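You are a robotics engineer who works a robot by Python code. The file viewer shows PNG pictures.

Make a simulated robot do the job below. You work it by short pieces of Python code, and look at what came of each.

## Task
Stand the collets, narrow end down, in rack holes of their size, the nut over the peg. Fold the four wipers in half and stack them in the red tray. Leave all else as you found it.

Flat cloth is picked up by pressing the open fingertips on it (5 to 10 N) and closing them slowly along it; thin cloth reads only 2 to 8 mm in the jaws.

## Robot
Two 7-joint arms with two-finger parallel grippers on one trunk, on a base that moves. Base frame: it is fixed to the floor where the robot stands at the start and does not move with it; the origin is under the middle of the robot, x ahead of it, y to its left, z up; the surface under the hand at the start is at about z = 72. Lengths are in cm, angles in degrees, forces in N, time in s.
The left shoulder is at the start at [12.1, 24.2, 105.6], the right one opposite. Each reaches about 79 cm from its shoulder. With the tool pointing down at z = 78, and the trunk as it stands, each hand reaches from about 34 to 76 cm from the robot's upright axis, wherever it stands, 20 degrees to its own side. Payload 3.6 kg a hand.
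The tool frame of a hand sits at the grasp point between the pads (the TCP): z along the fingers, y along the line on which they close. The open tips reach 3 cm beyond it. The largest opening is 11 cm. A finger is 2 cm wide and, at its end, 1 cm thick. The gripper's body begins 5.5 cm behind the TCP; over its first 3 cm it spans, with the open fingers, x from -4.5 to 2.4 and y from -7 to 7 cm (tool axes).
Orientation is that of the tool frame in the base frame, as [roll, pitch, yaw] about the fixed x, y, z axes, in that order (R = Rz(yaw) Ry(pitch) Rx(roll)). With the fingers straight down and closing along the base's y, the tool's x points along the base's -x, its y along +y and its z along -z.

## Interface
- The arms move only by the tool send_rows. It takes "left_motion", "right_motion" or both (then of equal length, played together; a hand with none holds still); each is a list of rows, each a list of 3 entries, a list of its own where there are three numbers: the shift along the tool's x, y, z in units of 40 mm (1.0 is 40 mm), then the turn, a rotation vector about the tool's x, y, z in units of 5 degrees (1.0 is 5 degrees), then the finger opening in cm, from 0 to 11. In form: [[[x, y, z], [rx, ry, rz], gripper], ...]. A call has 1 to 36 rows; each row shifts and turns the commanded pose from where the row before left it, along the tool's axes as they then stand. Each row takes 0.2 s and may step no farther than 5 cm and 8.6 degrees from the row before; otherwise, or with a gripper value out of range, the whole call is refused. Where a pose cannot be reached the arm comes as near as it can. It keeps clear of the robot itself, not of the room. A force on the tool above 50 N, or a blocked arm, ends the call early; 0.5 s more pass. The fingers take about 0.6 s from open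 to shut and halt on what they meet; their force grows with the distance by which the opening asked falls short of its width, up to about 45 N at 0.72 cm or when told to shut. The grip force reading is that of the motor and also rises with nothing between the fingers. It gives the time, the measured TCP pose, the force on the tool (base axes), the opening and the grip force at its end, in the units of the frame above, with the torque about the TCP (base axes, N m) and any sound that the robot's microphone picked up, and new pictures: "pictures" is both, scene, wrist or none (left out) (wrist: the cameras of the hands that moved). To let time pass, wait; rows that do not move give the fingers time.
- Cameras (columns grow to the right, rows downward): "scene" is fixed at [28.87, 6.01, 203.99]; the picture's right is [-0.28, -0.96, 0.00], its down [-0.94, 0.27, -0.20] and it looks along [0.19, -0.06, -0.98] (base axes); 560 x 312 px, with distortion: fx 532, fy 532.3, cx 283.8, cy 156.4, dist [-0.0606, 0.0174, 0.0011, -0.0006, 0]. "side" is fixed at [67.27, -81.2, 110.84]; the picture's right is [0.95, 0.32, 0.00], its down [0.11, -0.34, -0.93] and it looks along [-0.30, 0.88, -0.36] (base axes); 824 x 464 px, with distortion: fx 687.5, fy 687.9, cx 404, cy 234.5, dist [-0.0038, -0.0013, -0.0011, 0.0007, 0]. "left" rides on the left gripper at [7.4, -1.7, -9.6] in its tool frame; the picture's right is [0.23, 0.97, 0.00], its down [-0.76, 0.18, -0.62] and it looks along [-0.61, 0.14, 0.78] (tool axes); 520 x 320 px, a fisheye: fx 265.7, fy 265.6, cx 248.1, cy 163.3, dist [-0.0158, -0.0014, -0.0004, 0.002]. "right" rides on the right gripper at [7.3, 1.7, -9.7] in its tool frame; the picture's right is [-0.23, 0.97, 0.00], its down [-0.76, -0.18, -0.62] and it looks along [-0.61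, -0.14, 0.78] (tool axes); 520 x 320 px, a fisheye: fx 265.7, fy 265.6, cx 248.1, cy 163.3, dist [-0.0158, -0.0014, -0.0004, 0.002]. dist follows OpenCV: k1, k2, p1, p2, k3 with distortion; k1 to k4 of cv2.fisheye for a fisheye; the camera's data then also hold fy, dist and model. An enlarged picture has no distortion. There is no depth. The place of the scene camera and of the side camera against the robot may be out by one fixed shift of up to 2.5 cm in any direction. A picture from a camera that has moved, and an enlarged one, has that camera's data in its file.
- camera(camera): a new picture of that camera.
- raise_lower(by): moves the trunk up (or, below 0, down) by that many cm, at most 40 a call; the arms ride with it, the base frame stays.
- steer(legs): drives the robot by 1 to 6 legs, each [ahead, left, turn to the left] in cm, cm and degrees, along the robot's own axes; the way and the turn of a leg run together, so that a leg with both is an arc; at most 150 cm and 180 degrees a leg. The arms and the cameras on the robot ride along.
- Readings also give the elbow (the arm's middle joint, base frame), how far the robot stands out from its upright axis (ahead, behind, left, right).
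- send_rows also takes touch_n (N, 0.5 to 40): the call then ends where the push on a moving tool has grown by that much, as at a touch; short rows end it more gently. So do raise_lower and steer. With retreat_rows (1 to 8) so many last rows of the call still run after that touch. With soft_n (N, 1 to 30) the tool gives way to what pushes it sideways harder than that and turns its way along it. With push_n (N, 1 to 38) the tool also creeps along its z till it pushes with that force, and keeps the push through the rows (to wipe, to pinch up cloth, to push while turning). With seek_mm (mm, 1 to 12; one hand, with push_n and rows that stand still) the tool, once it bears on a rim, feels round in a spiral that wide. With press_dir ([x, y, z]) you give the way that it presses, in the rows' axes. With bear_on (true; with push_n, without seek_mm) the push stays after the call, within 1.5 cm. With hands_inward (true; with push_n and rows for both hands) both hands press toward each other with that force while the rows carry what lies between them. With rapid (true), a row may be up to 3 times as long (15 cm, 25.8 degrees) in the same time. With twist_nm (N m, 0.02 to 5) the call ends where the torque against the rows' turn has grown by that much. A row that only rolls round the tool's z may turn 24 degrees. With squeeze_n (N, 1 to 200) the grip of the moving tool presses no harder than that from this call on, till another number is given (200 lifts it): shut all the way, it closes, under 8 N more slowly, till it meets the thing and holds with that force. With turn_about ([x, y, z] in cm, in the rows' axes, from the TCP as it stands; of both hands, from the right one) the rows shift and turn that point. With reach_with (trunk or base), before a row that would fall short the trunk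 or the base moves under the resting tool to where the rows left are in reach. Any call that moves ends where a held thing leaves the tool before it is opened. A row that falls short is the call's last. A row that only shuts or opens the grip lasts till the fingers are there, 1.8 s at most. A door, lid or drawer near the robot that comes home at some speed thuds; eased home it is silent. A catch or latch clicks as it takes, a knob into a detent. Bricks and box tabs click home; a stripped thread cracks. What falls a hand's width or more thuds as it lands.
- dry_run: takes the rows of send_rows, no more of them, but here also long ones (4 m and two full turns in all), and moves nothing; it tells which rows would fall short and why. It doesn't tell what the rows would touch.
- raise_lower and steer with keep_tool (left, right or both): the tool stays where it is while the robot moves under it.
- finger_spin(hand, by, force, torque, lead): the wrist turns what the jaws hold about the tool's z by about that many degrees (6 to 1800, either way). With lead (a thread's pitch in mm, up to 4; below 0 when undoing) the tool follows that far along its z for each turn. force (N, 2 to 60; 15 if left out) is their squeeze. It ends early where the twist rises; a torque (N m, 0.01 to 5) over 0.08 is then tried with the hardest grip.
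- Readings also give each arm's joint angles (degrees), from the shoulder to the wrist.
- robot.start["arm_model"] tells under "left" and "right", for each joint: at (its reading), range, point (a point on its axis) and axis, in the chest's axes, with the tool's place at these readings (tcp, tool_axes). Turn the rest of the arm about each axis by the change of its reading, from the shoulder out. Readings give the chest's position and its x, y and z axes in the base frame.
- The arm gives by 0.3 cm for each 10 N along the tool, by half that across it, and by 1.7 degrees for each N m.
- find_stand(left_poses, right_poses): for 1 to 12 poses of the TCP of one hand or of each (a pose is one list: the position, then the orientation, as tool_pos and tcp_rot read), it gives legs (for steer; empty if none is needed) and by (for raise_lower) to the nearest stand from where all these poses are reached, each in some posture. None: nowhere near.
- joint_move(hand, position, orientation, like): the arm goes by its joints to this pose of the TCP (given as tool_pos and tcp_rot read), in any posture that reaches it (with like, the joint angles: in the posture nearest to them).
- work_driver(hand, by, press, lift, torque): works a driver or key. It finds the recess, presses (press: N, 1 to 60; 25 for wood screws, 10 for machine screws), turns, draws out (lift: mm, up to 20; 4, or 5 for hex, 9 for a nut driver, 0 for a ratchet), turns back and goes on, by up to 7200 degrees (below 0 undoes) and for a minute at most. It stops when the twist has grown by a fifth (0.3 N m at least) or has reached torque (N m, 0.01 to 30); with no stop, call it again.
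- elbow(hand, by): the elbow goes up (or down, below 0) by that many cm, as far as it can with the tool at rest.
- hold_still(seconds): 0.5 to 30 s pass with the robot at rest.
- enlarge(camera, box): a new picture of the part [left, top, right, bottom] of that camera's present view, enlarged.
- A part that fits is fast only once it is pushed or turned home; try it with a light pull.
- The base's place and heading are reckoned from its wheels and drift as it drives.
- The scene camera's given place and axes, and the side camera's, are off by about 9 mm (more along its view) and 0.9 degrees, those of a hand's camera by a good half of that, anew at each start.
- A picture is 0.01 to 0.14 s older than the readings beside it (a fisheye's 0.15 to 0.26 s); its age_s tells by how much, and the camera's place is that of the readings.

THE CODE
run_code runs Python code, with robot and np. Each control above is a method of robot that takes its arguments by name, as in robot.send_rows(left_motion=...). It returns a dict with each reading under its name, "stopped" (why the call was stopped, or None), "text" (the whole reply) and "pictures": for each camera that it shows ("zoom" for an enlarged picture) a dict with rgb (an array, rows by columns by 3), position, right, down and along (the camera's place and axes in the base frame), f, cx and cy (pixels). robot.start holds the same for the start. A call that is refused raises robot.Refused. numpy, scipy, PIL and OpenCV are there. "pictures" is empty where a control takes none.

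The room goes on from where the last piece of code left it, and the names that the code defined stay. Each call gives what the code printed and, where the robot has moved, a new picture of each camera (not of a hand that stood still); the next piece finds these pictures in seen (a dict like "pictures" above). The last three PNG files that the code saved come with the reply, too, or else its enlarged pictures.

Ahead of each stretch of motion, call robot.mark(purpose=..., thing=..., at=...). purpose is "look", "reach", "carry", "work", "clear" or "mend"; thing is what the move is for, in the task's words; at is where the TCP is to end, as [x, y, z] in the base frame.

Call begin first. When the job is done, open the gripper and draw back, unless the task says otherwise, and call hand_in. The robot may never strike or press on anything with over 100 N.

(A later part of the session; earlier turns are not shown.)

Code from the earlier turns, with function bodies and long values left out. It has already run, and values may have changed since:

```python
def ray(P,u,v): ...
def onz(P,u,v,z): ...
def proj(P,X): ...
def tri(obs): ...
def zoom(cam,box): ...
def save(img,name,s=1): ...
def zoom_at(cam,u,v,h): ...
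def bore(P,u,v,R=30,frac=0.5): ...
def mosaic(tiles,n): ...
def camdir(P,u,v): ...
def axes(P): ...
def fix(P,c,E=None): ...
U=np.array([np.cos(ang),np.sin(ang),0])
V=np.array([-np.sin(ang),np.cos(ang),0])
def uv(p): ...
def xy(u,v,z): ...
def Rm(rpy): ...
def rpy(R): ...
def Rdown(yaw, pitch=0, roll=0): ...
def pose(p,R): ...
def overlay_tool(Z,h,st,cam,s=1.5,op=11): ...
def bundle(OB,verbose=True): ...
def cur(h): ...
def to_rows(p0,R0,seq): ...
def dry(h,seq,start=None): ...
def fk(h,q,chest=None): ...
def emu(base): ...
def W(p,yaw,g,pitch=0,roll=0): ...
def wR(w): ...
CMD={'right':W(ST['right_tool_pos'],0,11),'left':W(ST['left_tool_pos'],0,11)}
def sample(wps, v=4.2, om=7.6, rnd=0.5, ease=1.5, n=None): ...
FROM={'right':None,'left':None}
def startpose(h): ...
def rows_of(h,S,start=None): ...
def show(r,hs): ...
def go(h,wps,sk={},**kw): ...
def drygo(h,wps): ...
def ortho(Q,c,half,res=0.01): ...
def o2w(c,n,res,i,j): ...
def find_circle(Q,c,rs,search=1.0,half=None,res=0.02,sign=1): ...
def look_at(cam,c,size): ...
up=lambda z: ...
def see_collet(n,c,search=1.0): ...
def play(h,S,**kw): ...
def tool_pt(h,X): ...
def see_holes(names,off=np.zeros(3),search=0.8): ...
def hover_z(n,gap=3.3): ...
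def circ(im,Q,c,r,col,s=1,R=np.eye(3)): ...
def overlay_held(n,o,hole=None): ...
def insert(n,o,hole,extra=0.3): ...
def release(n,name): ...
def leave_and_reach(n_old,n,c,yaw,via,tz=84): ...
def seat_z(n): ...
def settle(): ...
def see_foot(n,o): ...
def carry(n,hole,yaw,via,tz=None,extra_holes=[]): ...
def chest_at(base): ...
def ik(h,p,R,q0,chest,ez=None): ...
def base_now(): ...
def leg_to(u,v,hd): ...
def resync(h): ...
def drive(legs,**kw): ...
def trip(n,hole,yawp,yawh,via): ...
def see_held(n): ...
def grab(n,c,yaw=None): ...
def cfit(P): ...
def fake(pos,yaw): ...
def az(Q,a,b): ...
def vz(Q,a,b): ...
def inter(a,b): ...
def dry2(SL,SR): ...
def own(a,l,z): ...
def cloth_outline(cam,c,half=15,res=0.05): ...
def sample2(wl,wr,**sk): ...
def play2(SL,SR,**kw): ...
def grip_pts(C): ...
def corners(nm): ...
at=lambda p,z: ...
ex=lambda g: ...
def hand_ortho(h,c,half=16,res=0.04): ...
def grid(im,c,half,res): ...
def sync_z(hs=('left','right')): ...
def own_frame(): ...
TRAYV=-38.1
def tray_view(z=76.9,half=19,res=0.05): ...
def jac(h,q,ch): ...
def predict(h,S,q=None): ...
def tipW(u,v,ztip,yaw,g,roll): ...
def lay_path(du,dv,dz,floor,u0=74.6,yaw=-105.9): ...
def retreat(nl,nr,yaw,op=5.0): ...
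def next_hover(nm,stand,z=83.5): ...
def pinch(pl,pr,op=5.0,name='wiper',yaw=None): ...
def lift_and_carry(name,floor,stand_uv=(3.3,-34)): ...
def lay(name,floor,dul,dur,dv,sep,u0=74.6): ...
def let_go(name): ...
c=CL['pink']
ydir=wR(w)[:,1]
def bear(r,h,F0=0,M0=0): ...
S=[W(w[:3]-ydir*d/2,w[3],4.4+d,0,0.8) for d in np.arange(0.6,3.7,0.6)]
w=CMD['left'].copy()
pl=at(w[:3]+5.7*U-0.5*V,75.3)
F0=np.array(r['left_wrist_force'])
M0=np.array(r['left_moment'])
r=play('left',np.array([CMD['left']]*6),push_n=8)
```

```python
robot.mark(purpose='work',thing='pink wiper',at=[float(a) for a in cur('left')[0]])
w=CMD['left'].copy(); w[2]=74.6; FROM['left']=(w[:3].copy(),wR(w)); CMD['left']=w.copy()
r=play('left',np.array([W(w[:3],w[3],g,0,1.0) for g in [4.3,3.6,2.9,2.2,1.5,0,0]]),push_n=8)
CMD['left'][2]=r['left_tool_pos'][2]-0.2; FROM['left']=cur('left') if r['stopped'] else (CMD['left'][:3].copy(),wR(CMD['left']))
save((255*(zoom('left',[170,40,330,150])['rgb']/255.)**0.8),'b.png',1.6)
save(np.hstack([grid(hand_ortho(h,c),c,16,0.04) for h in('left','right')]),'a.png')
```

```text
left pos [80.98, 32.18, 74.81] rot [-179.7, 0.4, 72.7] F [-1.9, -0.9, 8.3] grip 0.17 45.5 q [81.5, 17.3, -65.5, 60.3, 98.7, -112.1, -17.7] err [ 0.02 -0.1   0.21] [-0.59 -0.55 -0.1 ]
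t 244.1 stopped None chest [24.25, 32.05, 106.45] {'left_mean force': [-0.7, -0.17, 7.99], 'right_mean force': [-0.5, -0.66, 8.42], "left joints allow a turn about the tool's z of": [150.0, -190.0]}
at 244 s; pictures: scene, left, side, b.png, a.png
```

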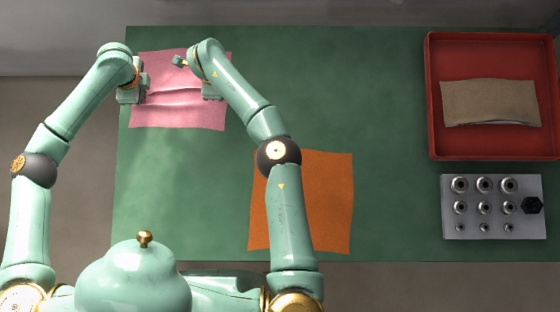

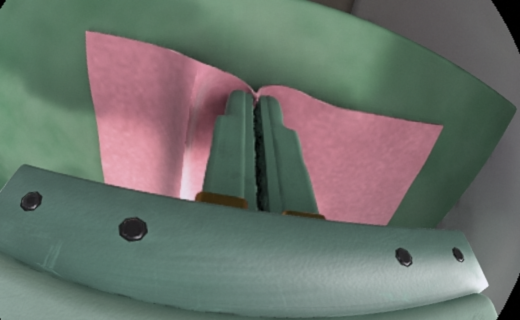

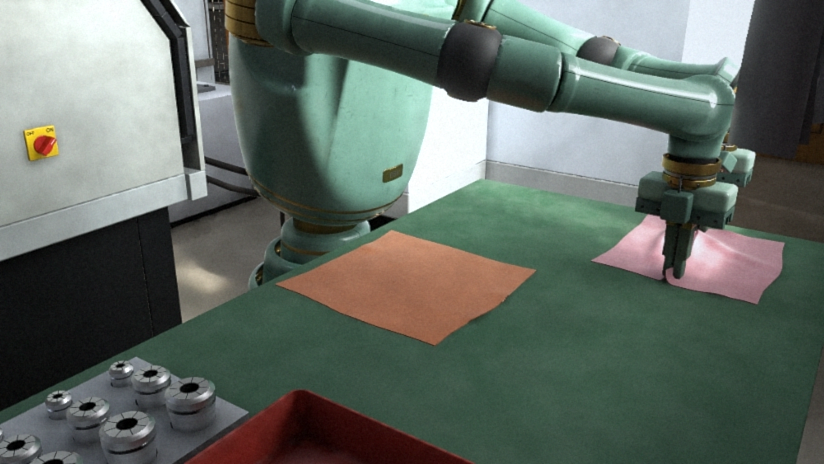

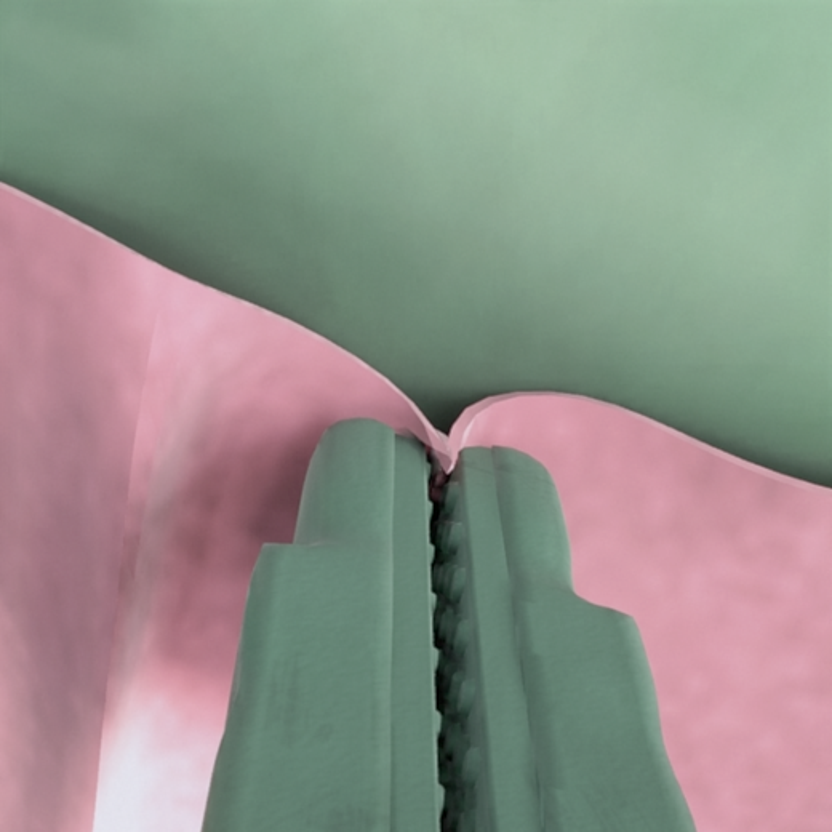

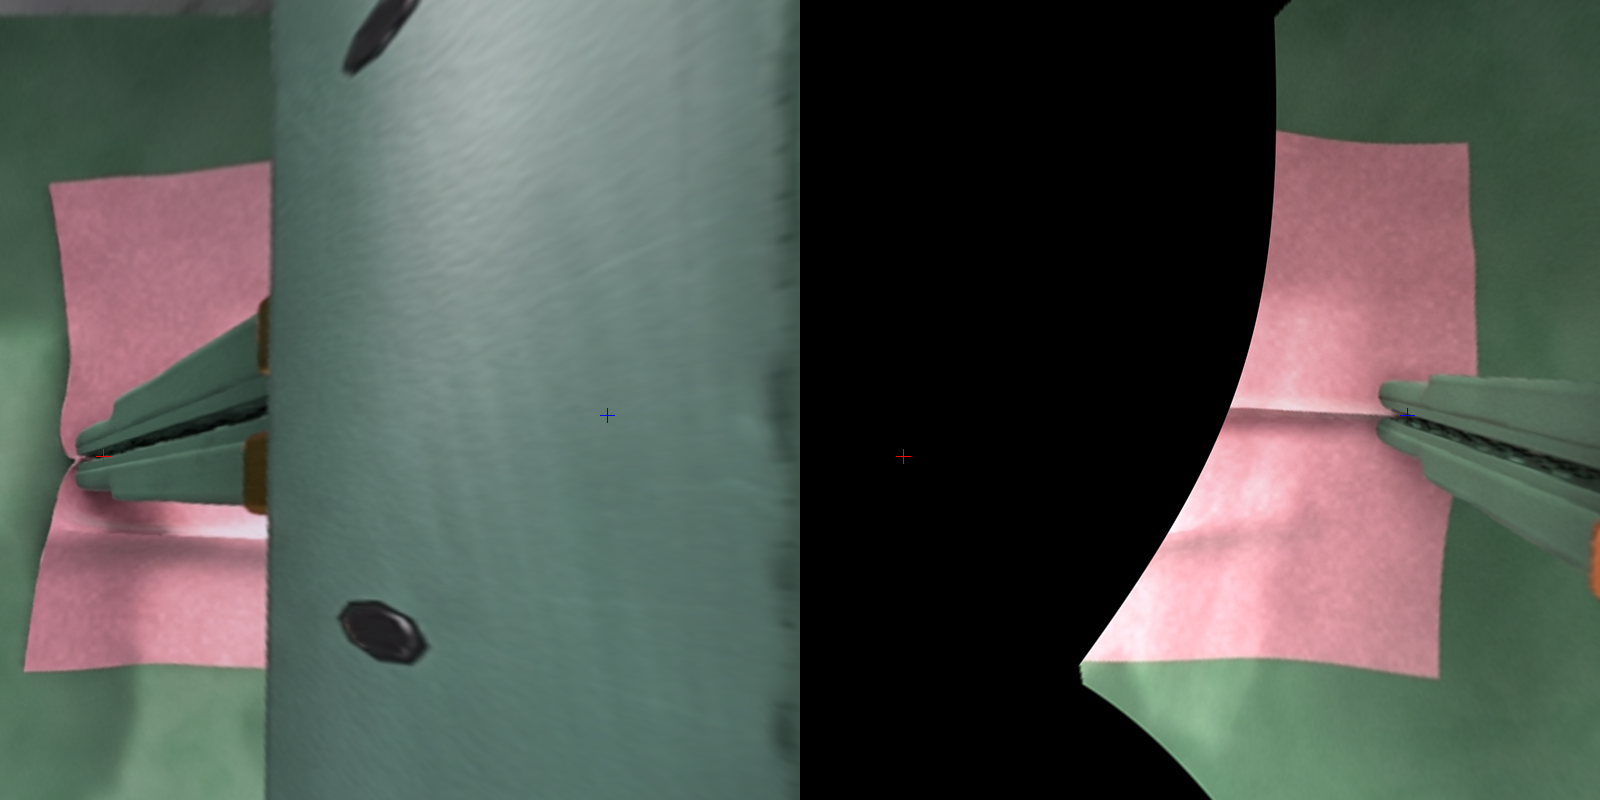

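```python
def lift_up(name,floor,stand_uv=(3.3,-34),dv=1.3,extra=0.0):
    a,b=CMD['left'].copy(),CMD['right'].copy()
    b0,Rb,hd=own_frame(); bs=xy(*stand_uv,0)
    sep=(cur('left')[0]-cur('right')[0])@V+extra
    pl=xy(70-0.4,TRAYV+dv+sep/2,93.1)-bs+b0; pr=xy(70+0.35,TRAYV+dv-sep/2,93.5)-bs+b0
    SL,SR=sample2([W(a[:3]+up(14.5),a[3],0),W(pl,-105.9,0)],[W(b[:3]+up(14.5),b[3],0),W(pr,-105.9,0)],v=2.3,ease=3,rnd=0.8)
    t=dry2(SL,SR); print(t,len(SL),sep); assert t.startswith('every')
    robot.mark(purpose='carry',thing=name,at=[float(x) for x in xy(61.7,TRAYV-10,floor+4)])
    r=play2(SL,SR); return sep
sep=lift_up('pink wiper',73.1,stand_uv=(3.3,-33),dv=1.0,extra=-0.05); settle()
save(zoom('side',[540,20,824,300]),'b.png',1.5)
save((255*(zoom('left',[170,0,330,130])['rgb']/255.)**0.8),'a.png',1.6)
```

```text
every row is in reach 14 20.103469082195968
left pos [79.71, 22.36, 93.04] rot [179.5, 0.2, 74.1] F [-0.2, -1.3, -0.1] grip 0.17 44.7 q [104.0, 2.4, -68.5, 47.9, 120.9, -130.5, 0.1] err [-0.11  0.01 -0.06] [-0.33 -0.43  0.  ]
right pos [74.91, 2.81, 93.25] rot [179.6, -0.1, 73.9] F [0.5, 1.8, -0.1] grip 0.21 44.8 q [117.1, 16.8, -99.1, 56.4, -113.9, 110.2, -86.3] err [-0.12 -0.   -0.25] [-0.01 -0.41 -0.2 ]
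t 248.0 stopped None chest [24.42, 32.03, 106.44] {"left joints allow a turn about the tool's z of": [180.0, -200.0], "right joints allow a turn about the tool's z of": [270.0, -80.0]}
elbows [ 47.75  60.51 105.81] [ 46.92   7.21 111.29]
at 249 s; pictures: scene, right, left, side, b.png, a.png
```

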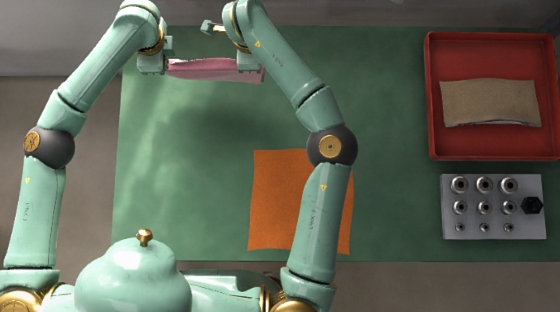

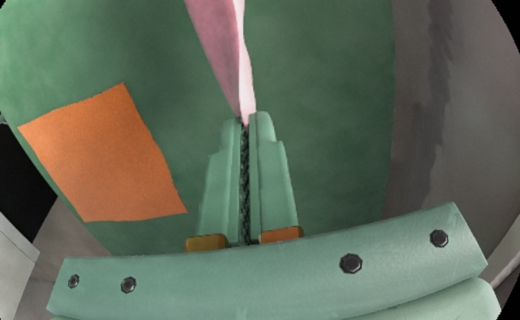

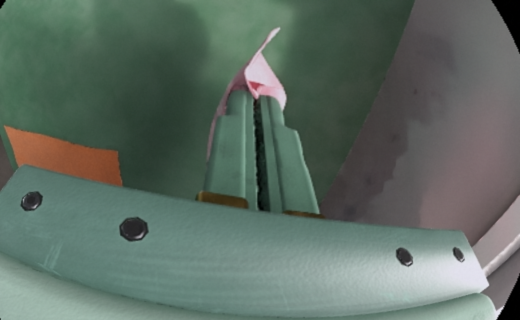

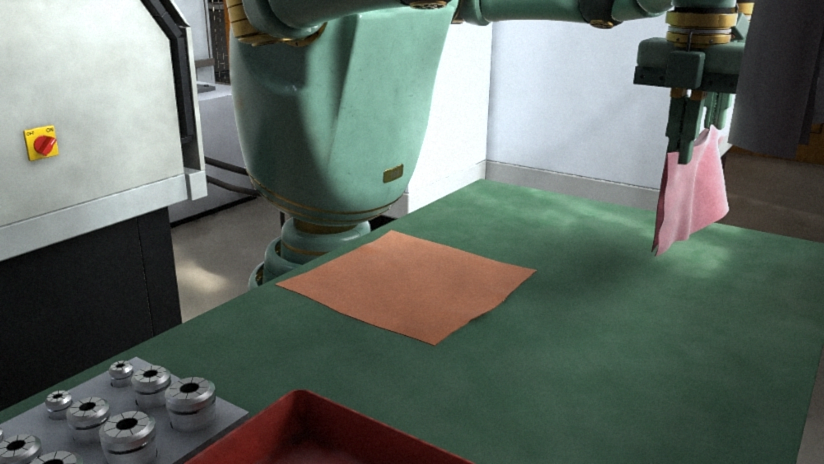

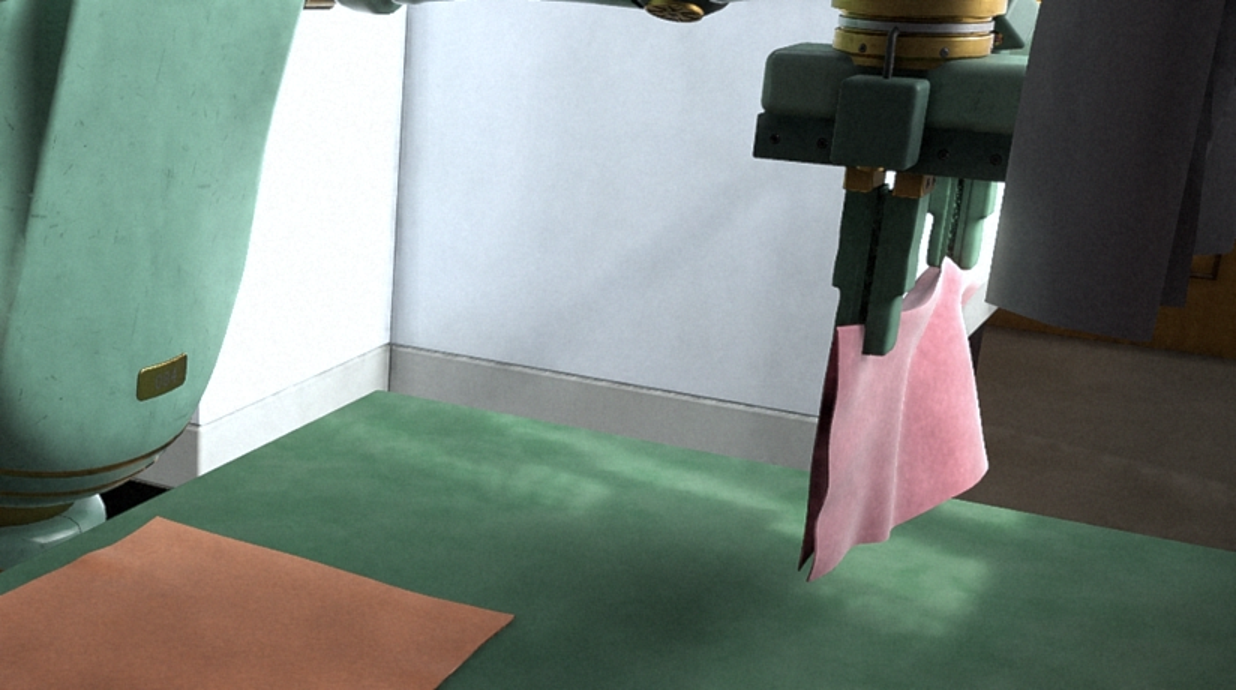

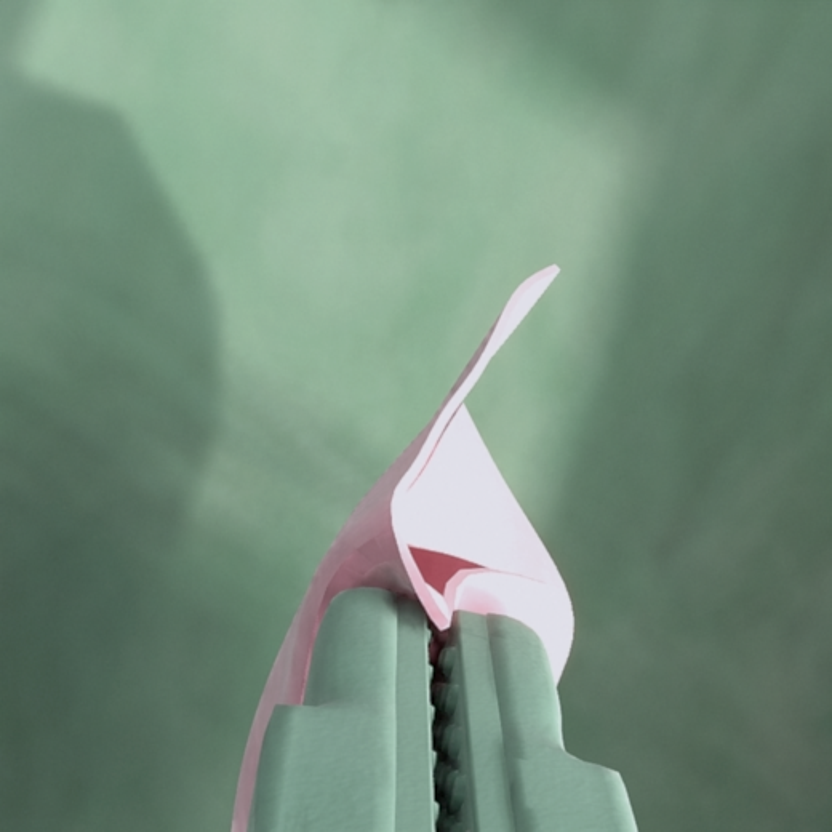

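```python
Zq=zoom('side',[630,110,750,270]); save(Zq,'a.png',1.6)
Zq2=zoom('scene',[150,40,280,100]); save(Zq2,'b.png',2.2)
Zq3=zoom('right',[150,0,330,140]); save(Zq3,'c.png',1.6)
```

```text
at 249 s; pictures: a.png, b.png, c.png
```

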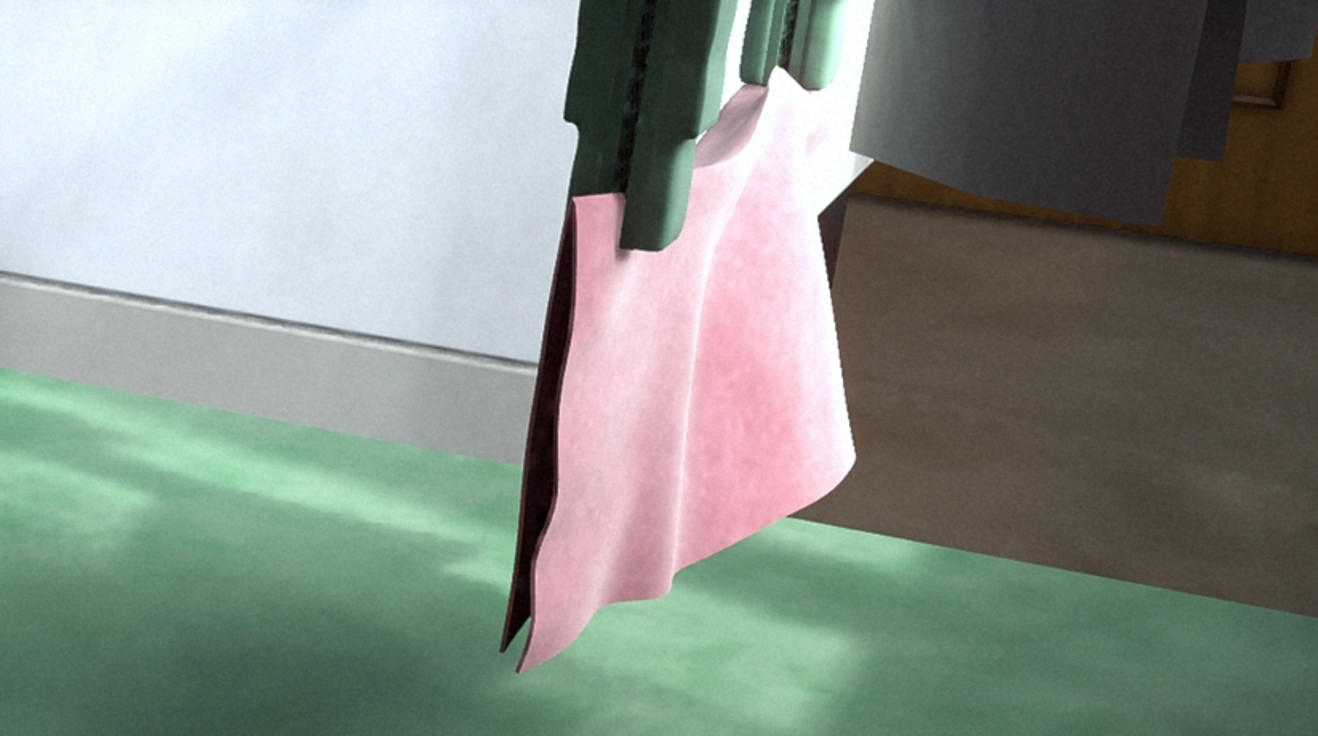

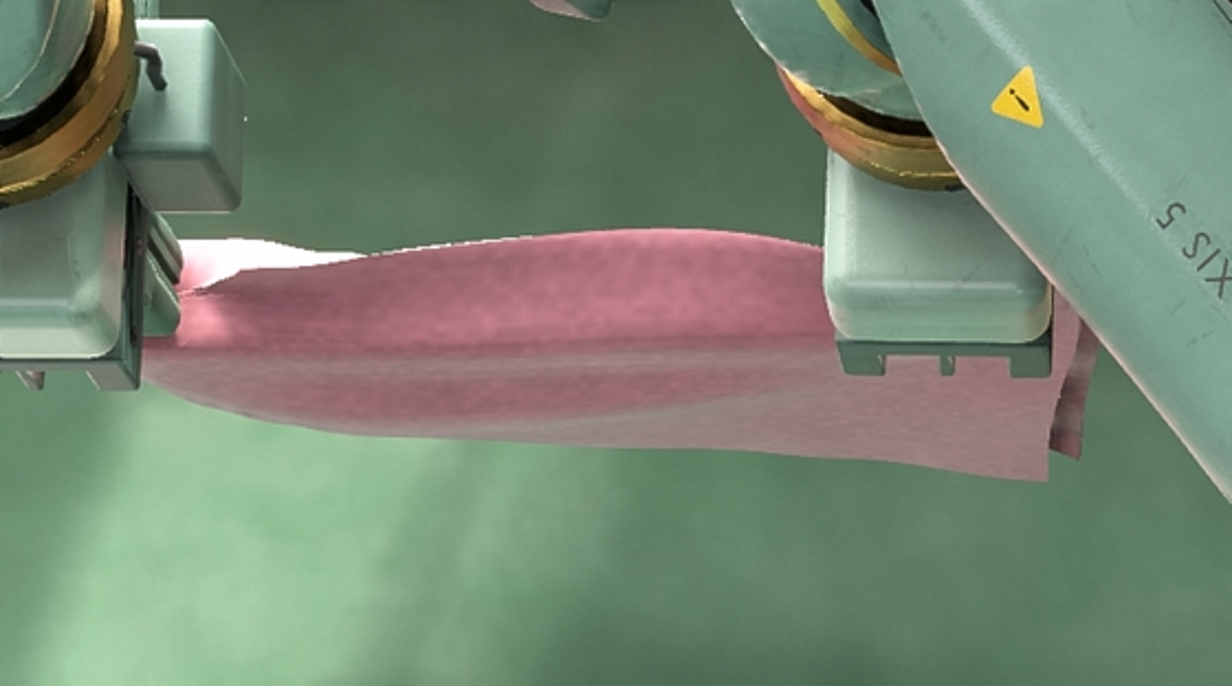

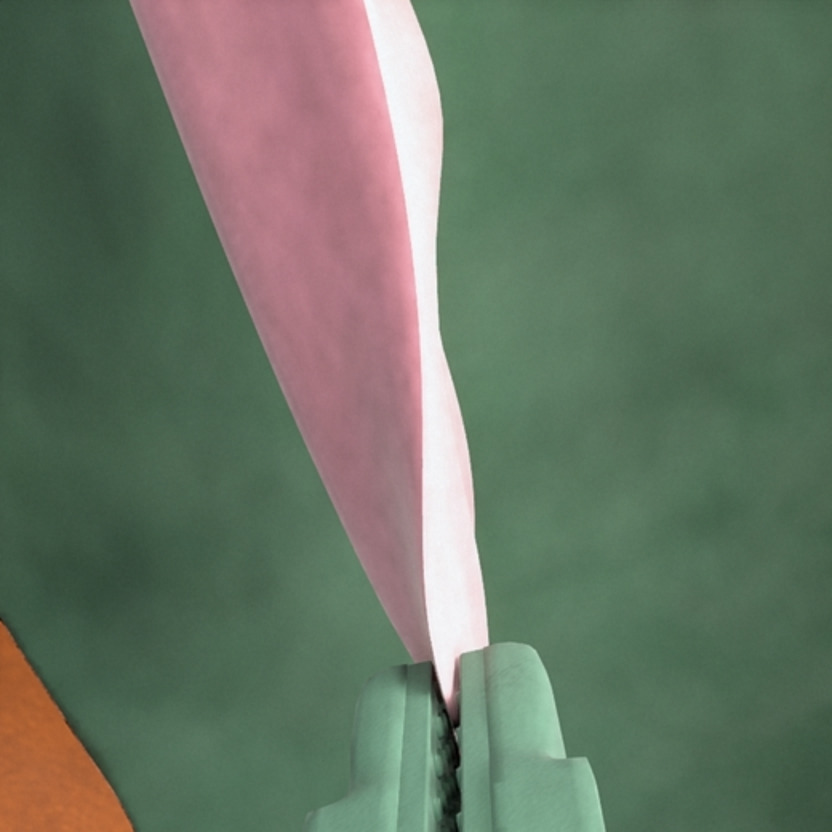

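```python
b0,Rb,hd=own_frame(); lg=leg_to(3.3,-34.5,hd); print(lg)
r=drive([lg]); settle()
print(uv(np.array(r['right_elbow'])),uv(cur('left')[0]),uv(cur('right')[0]))
save(tray_view(),'a.png'); save((255*(zoom('left',[170,0,330,130])['rgb']/255.)**0.6),'b.png',1.6)
```

```text
[-1.6124292038675088, -71.9298540050089, 0.0]
left pos [58.46, -47.06, 92.95] rot [179.5, 0.2, 73.6] F [0.0, -2.0, 0.0] grip 0.17 45.2 q [103.9, 2.5, -68.6, 48.2, 120.9, -130.5, 0.2] err [0. 0. 0.] [-0.33 -0.42 -0.  ]
right pos [53.52, -66.62, 93.3] rot [179.6, -0.2, 73.3] F [0.4, 1.7, -0.2] grip 0.21 45.1 q [117.1, 16.8, -99.1, 56.2, -113.8, 110.2, -86.4] err [0. 0. 0.] [ 0.08 -0.44 -0.  ]
t 252.5 stopped None chest [3.31, -36.86, 106.44] {}
[-6.16, -34.0, -16.3] [72.0, 31.0, 30.0, 38.0]
[ 45.15 -65.03 111.31] [ 69.11 -29.15  92.95] [ 69.75 -49.33  93.3 ]
at 253 s; pictures: scene, right, left, side, a.png, b.png
```

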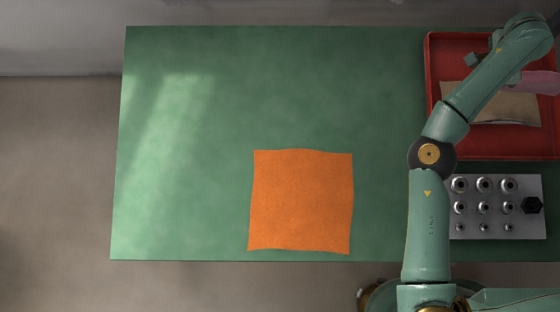

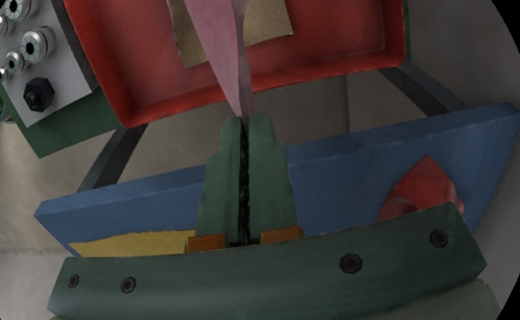

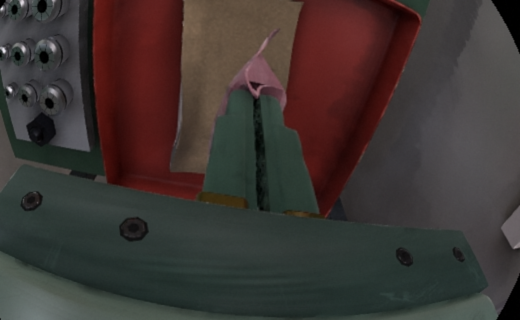

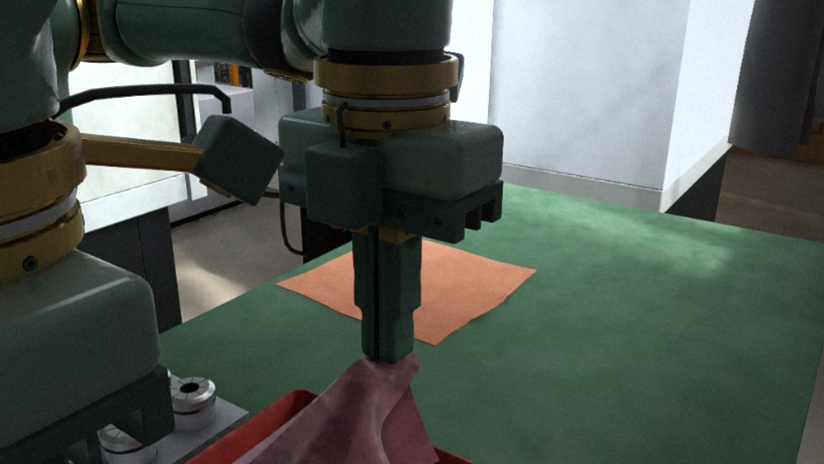

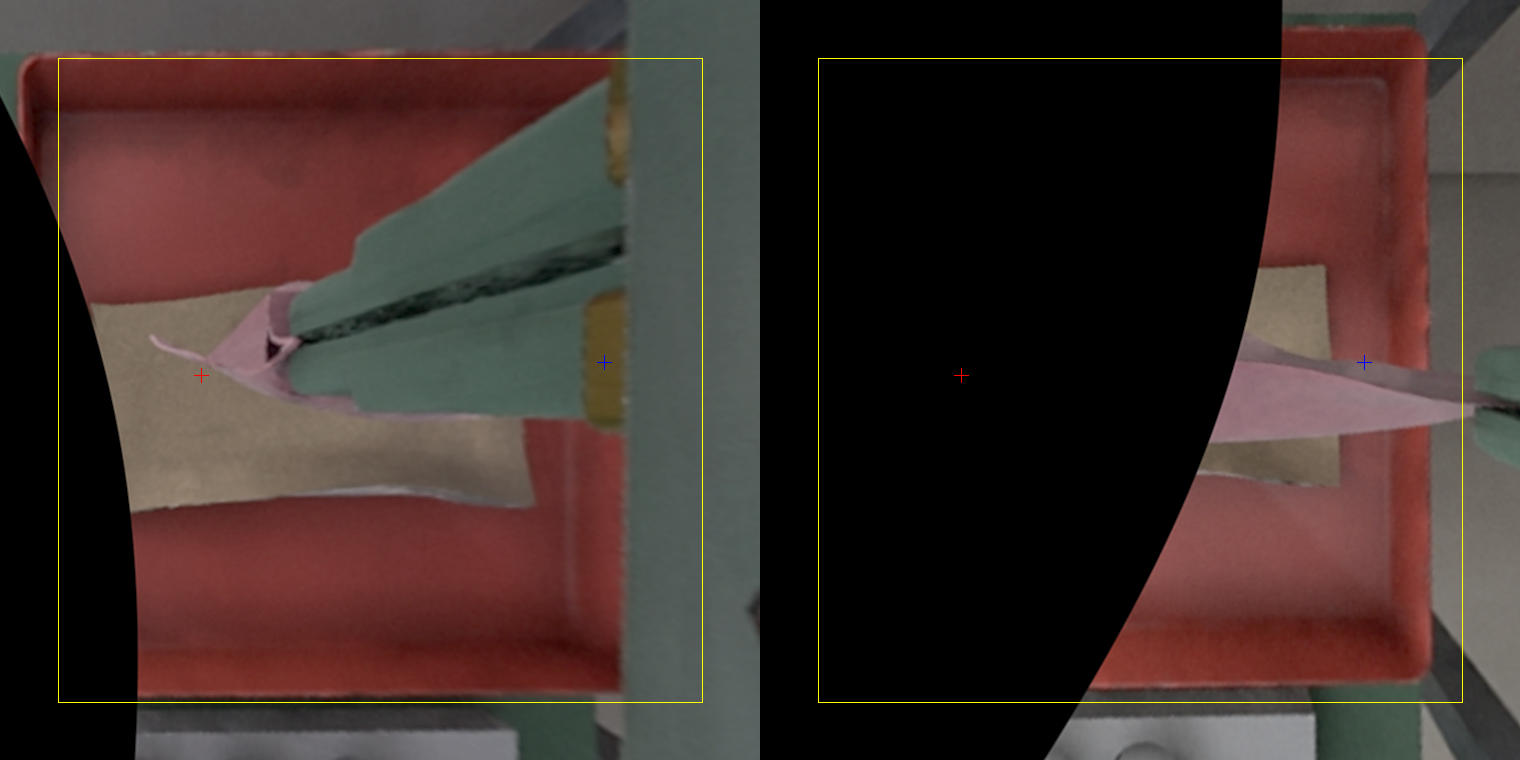

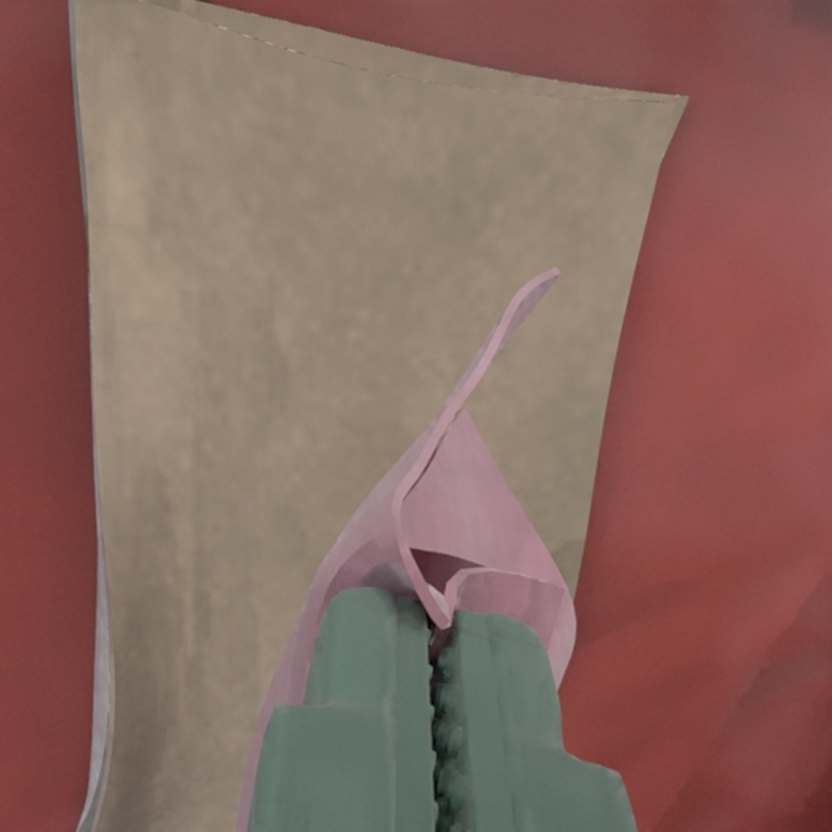

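```python
sep=19.75
WL=lay_path(0.35-0.2,sep/2+1.9,0.1,73.1); WR=lay_path(1.2,-sep/2+1.9,0.3,73.1)
SL,SR=sample2(WL[:1],WR[:1],v=1.6,om=4,ease=2)
r=play2(SL,SR); settle()
save((255*(zoom('left',[170,0,330,130])['rgb']/255.)**0.6),'b.png',1.6)
save((255*(zoom('side',[250,300,520,464])['rgb']/255.)**0.6),'a.png',1.4)
```

```text
left pos [64.3, -45.63, 90.65] rot [165.7, 0.2, 73.8] F [0.2, -0.2, 0.2] grip 0.17 45.3 q [99.8, 6.5, -66.8, 51.0, 98.0, -112.2, -13.6] err [0.03 0.05 0.04] [-0.28 -0.23 -0.3 ]
right pos [59.97, -64.93, 90.89] rot [165.7, -0.3, 73.9] F [0.5, 0.7, 0.0] grip 0.21 44.9 q [112.2, 10.0, -96.3, 48.1, -119.0, 94.1, -79.6] err [0.1  0.03 0.08] [ 0.21 -0.37 -0.2 ]
t 255.3 stopped None chest [3.33, -36.78, 106.43] {"left joints allow a turn about the tool's z of": [160.0, -190.0], "right joints allow a turn about the tool's z of": [260.0, -90.0]}
elbows [ 46.49  -9.53 103.58] [ 46.06 -61.33 108.9 ]
at 256 s; pictures: scene, right, left, side, b.png, a.png
```

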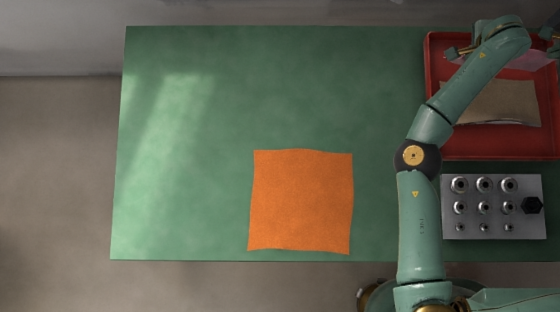

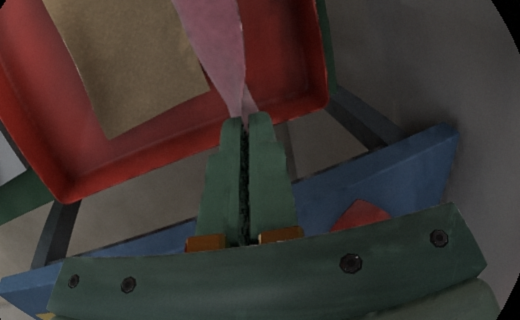

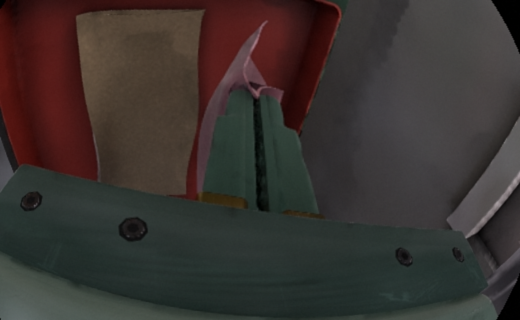

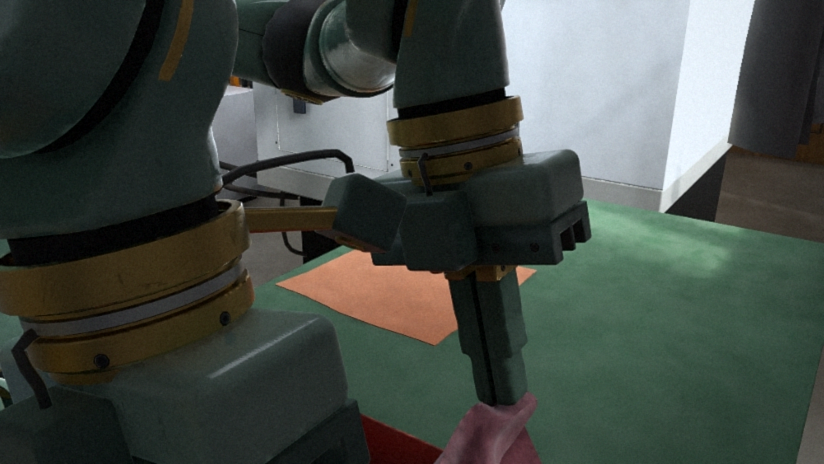

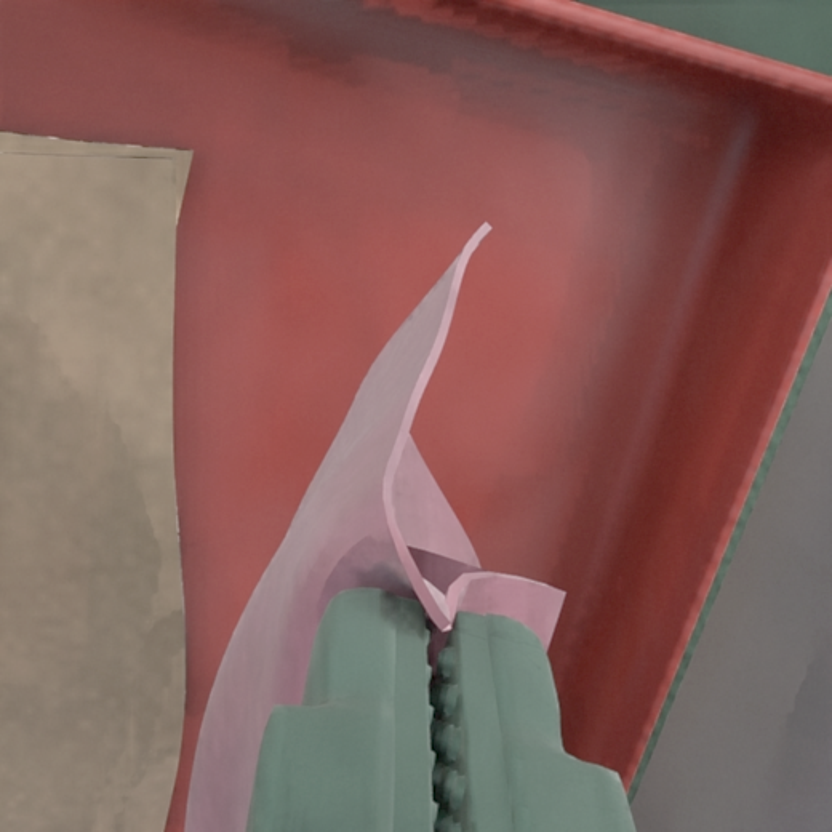

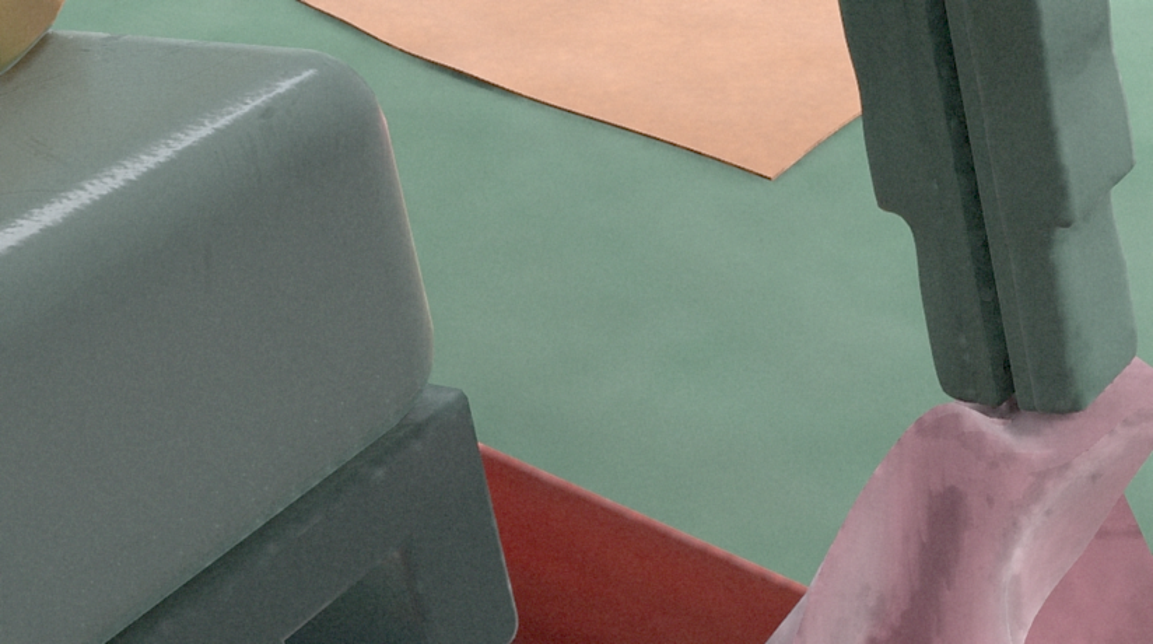

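```python
print(WL); print(WR)
ps={c:robot.camera(camera=c)['pictures'][c] for c in ('side','left','right','scene')}
from PIL import Image
Image.fromarray(ps['left']['rgb']).resize((1040,640)).save('a_left.png')
Image.fromarray(ps['right']['rgb']).resize((1040,640)).save('a_right.png')
Image.fromarray(ps['side']['rgb']).save('a_side.png')
```

```text
[array([  64.27,  -45.68,   90.61, -105.9 ,    0.  ,  -14.  ,    0.  ]), array([  63.79,  -45.54,   87.85, -105.9 ,    0.  ,  -18.  ,    0.  ]), array([  62.78,  -45.25,   86.94, -105.9 ,    0.  ,  -19.  ,    0.  ]), array([  60.52,  -44.61,   85.62, -105.9 ,    0.  ,  -20.  ,    0.  ]), array([  57.54,  -43.76,   82.88, -105.9 ,    0.  ,  -22.  ,    0.  ]), array([  54.66,  -42.94,   79.94, -105.9 ,    0.  ,  -24.  ,    0.  ]), array([  52.69,  -42.38,   77.82, -105.9 ,    0.  ,  -25.  ,    0.  ]), array([  52.21,  -42.24,   77.22, -105.9 ,    0.  ,  -25.  ,    0.  ])]
[array([  59.87,  -64.96,   90.81, -105.9 ,    0.  ,  -14.  ,    0.  ]), array([  59.39,  -64.82,   88.05, -105.9 ,    0.  ,  -18.  ,    0.  ]), array([  58.38,  -64.54,   87.14, -105.9 ,    0.  ,  -19.  ,    0.  ]), array([  56.12,  -63.89,   85.82, -105.9 ,    0.  ,  -20.  ,    0.  ]), array([  53.14,  -63.04,   83.08, -105.9 ,    0.  ,  -22.  ,    0.  ]), array([  50.26,  -62.22,   80.14, -105.9 ,    0.  ,  -24.  ,    0.  ]), array([  48.29,  -61.66,   78.02, -105.9 ,    0.  ,  -25.  ,    0.  ]), array([  47.81,  -61.53,   77.42, -105.9 ,    0.  ,  -25.  ,    0.  ])]
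at 256 s; pictures: a_left.png, a_right.png, a_side.png
```

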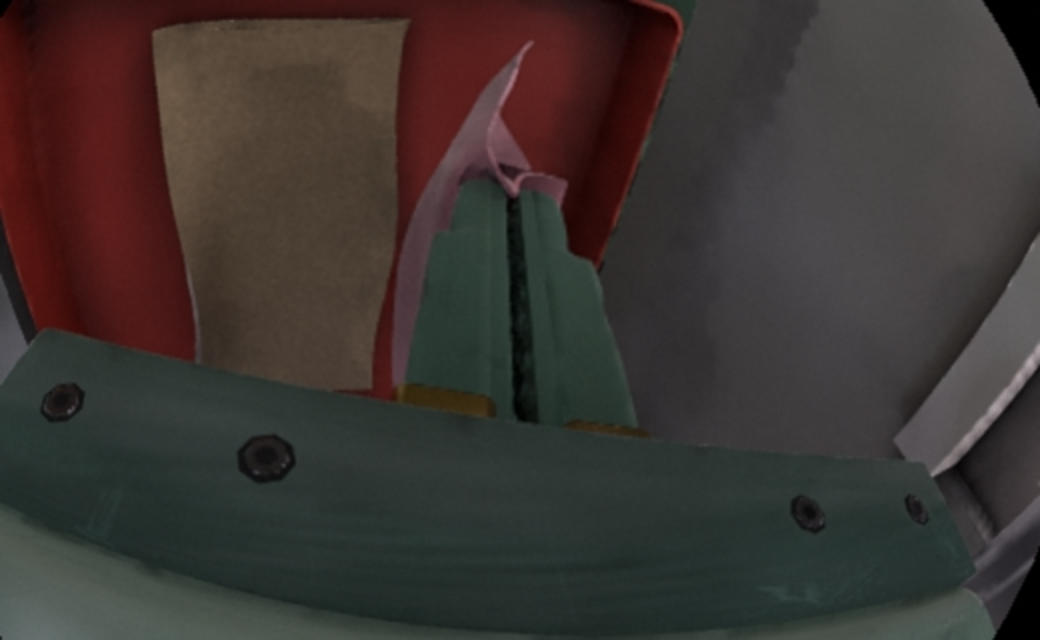

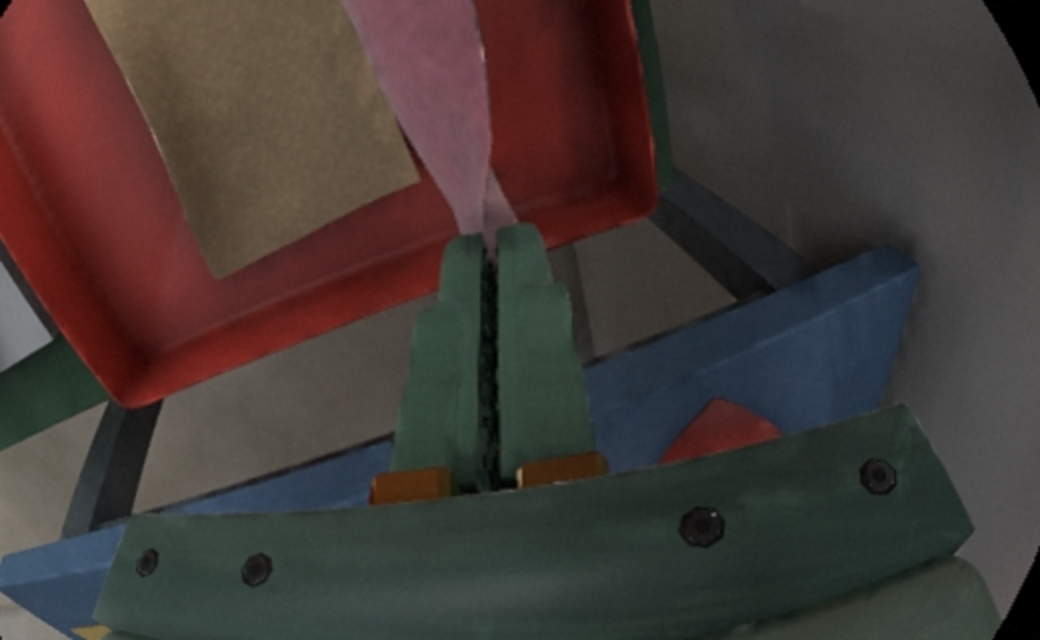

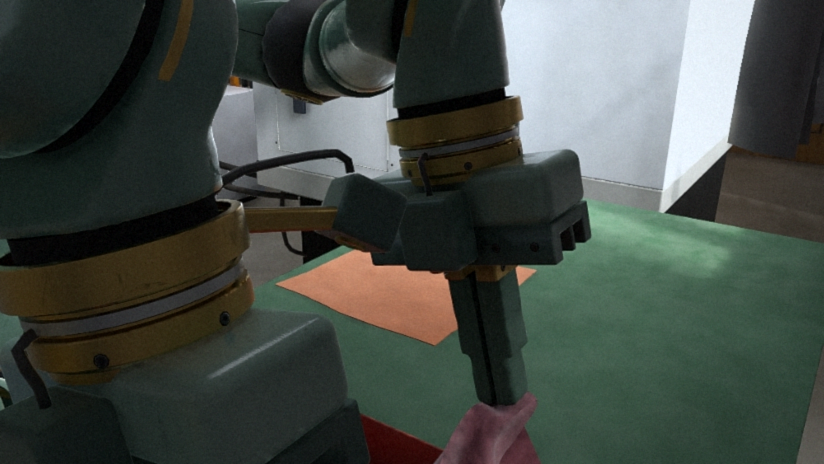

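```python
z1=robot.enlarge(camera='left',box=[180,0,320,130])['pictures']['zoom']['rgb']
z2=robot.enlarge(camera='right',box=[140,0,320,140])['pictures']['zoom']['rgb']
z3=robot.enlarge(camera='side',box=[400,340,600,464])['pictures']['zoom']['rgb']
g=lambda im:(255*(im/255.)**0.7).astype(np.uint8)
Image.fromarray(g(z1)).save('a_left.png');Image.fromarray(g(z2)).save('a_right.png');Image.fromarray(g(z3)).save('a_side.png')
print(z1.shape,z2.shape)
```

```text
(520, 520, 3) (520, 520, 3)
at 256 s; pictures: a_left.png, a_right.png, a_side.png
```

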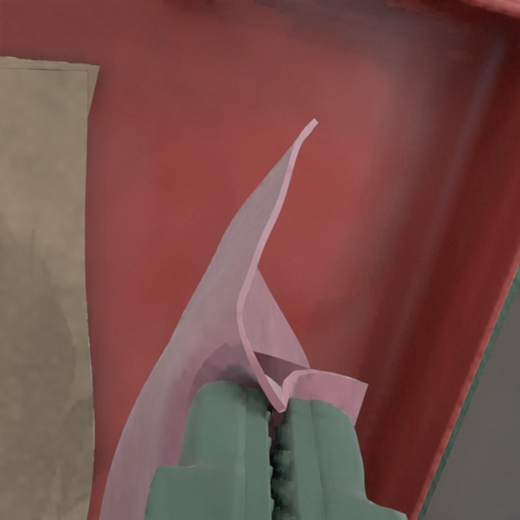

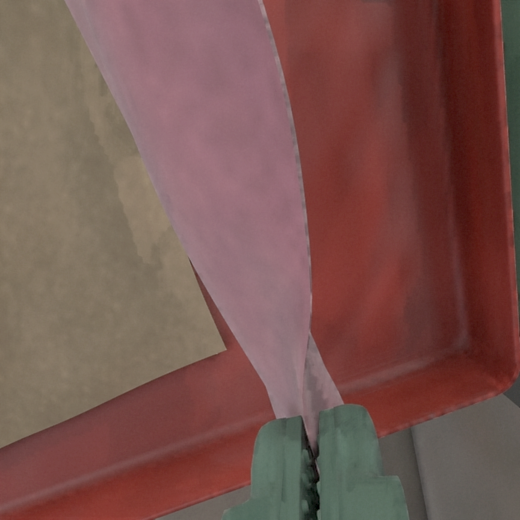

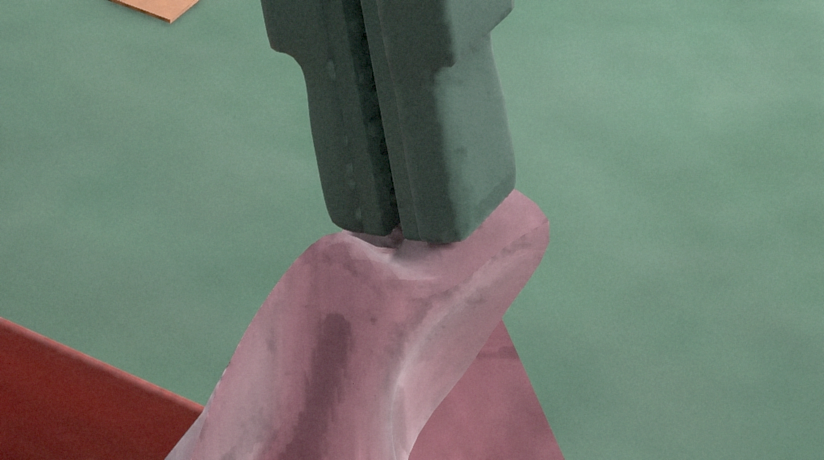

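```python
P=robot.camera(camera='scene')['pictures']['scene']
def pj(P,p):
    d=np.array(p)-np.array(P['position']); z=d@np.array(P['along'])
    return P['cx']+P['f']*(d@np.array(P['right']))/z, P['cy']+P['f']*(d@np.array(P['down']))/z
x,y=pj(P,[63,-50,82]); print(x,y)
z1=robot.enlarge(camera='scene',box=[int(x-55),max(0,int(y-50)),min(560,int(x+55)),int(y+50)])['pictures']['zoom']['rgb']
z2=robot.enlarge(camera='left',box=[225,50,295,120])['pictures']['zoom']['rgb']
Image.fromarray(g(z1)).save('a_left.png');Image.fromarray(g(z2)).resize((900,900)).save('a_right.png')
Image.fromarray(P['rgb']).resize((1120,624)).save('a_side.png')
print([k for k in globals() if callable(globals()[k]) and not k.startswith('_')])
```

```text
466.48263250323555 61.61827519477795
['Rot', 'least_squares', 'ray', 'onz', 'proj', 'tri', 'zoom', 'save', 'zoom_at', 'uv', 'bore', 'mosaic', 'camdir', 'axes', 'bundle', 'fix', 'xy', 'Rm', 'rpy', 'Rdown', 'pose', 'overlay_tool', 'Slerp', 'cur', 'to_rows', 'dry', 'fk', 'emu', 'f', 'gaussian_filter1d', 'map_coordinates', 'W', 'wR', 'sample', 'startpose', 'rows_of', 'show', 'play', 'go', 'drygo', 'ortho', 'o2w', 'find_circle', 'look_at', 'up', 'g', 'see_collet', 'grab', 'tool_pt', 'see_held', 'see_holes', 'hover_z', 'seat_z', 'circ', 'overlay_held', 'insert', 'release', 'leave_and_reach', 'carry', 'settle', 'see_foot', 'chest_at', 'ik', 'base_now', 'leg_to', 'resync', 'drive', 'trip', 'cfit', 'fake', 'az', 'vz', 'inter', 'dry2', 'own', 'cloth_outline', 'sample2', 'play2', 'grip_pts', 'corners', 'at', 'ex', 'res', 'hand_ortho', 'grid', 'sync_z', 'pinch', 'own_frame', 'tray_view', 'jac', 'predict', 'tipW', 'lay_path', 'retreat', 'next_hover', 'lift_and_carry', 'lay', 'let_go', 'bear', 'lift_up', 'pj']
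at 256 s; pictures: a_left.png, a_right.png, a_side.png
```

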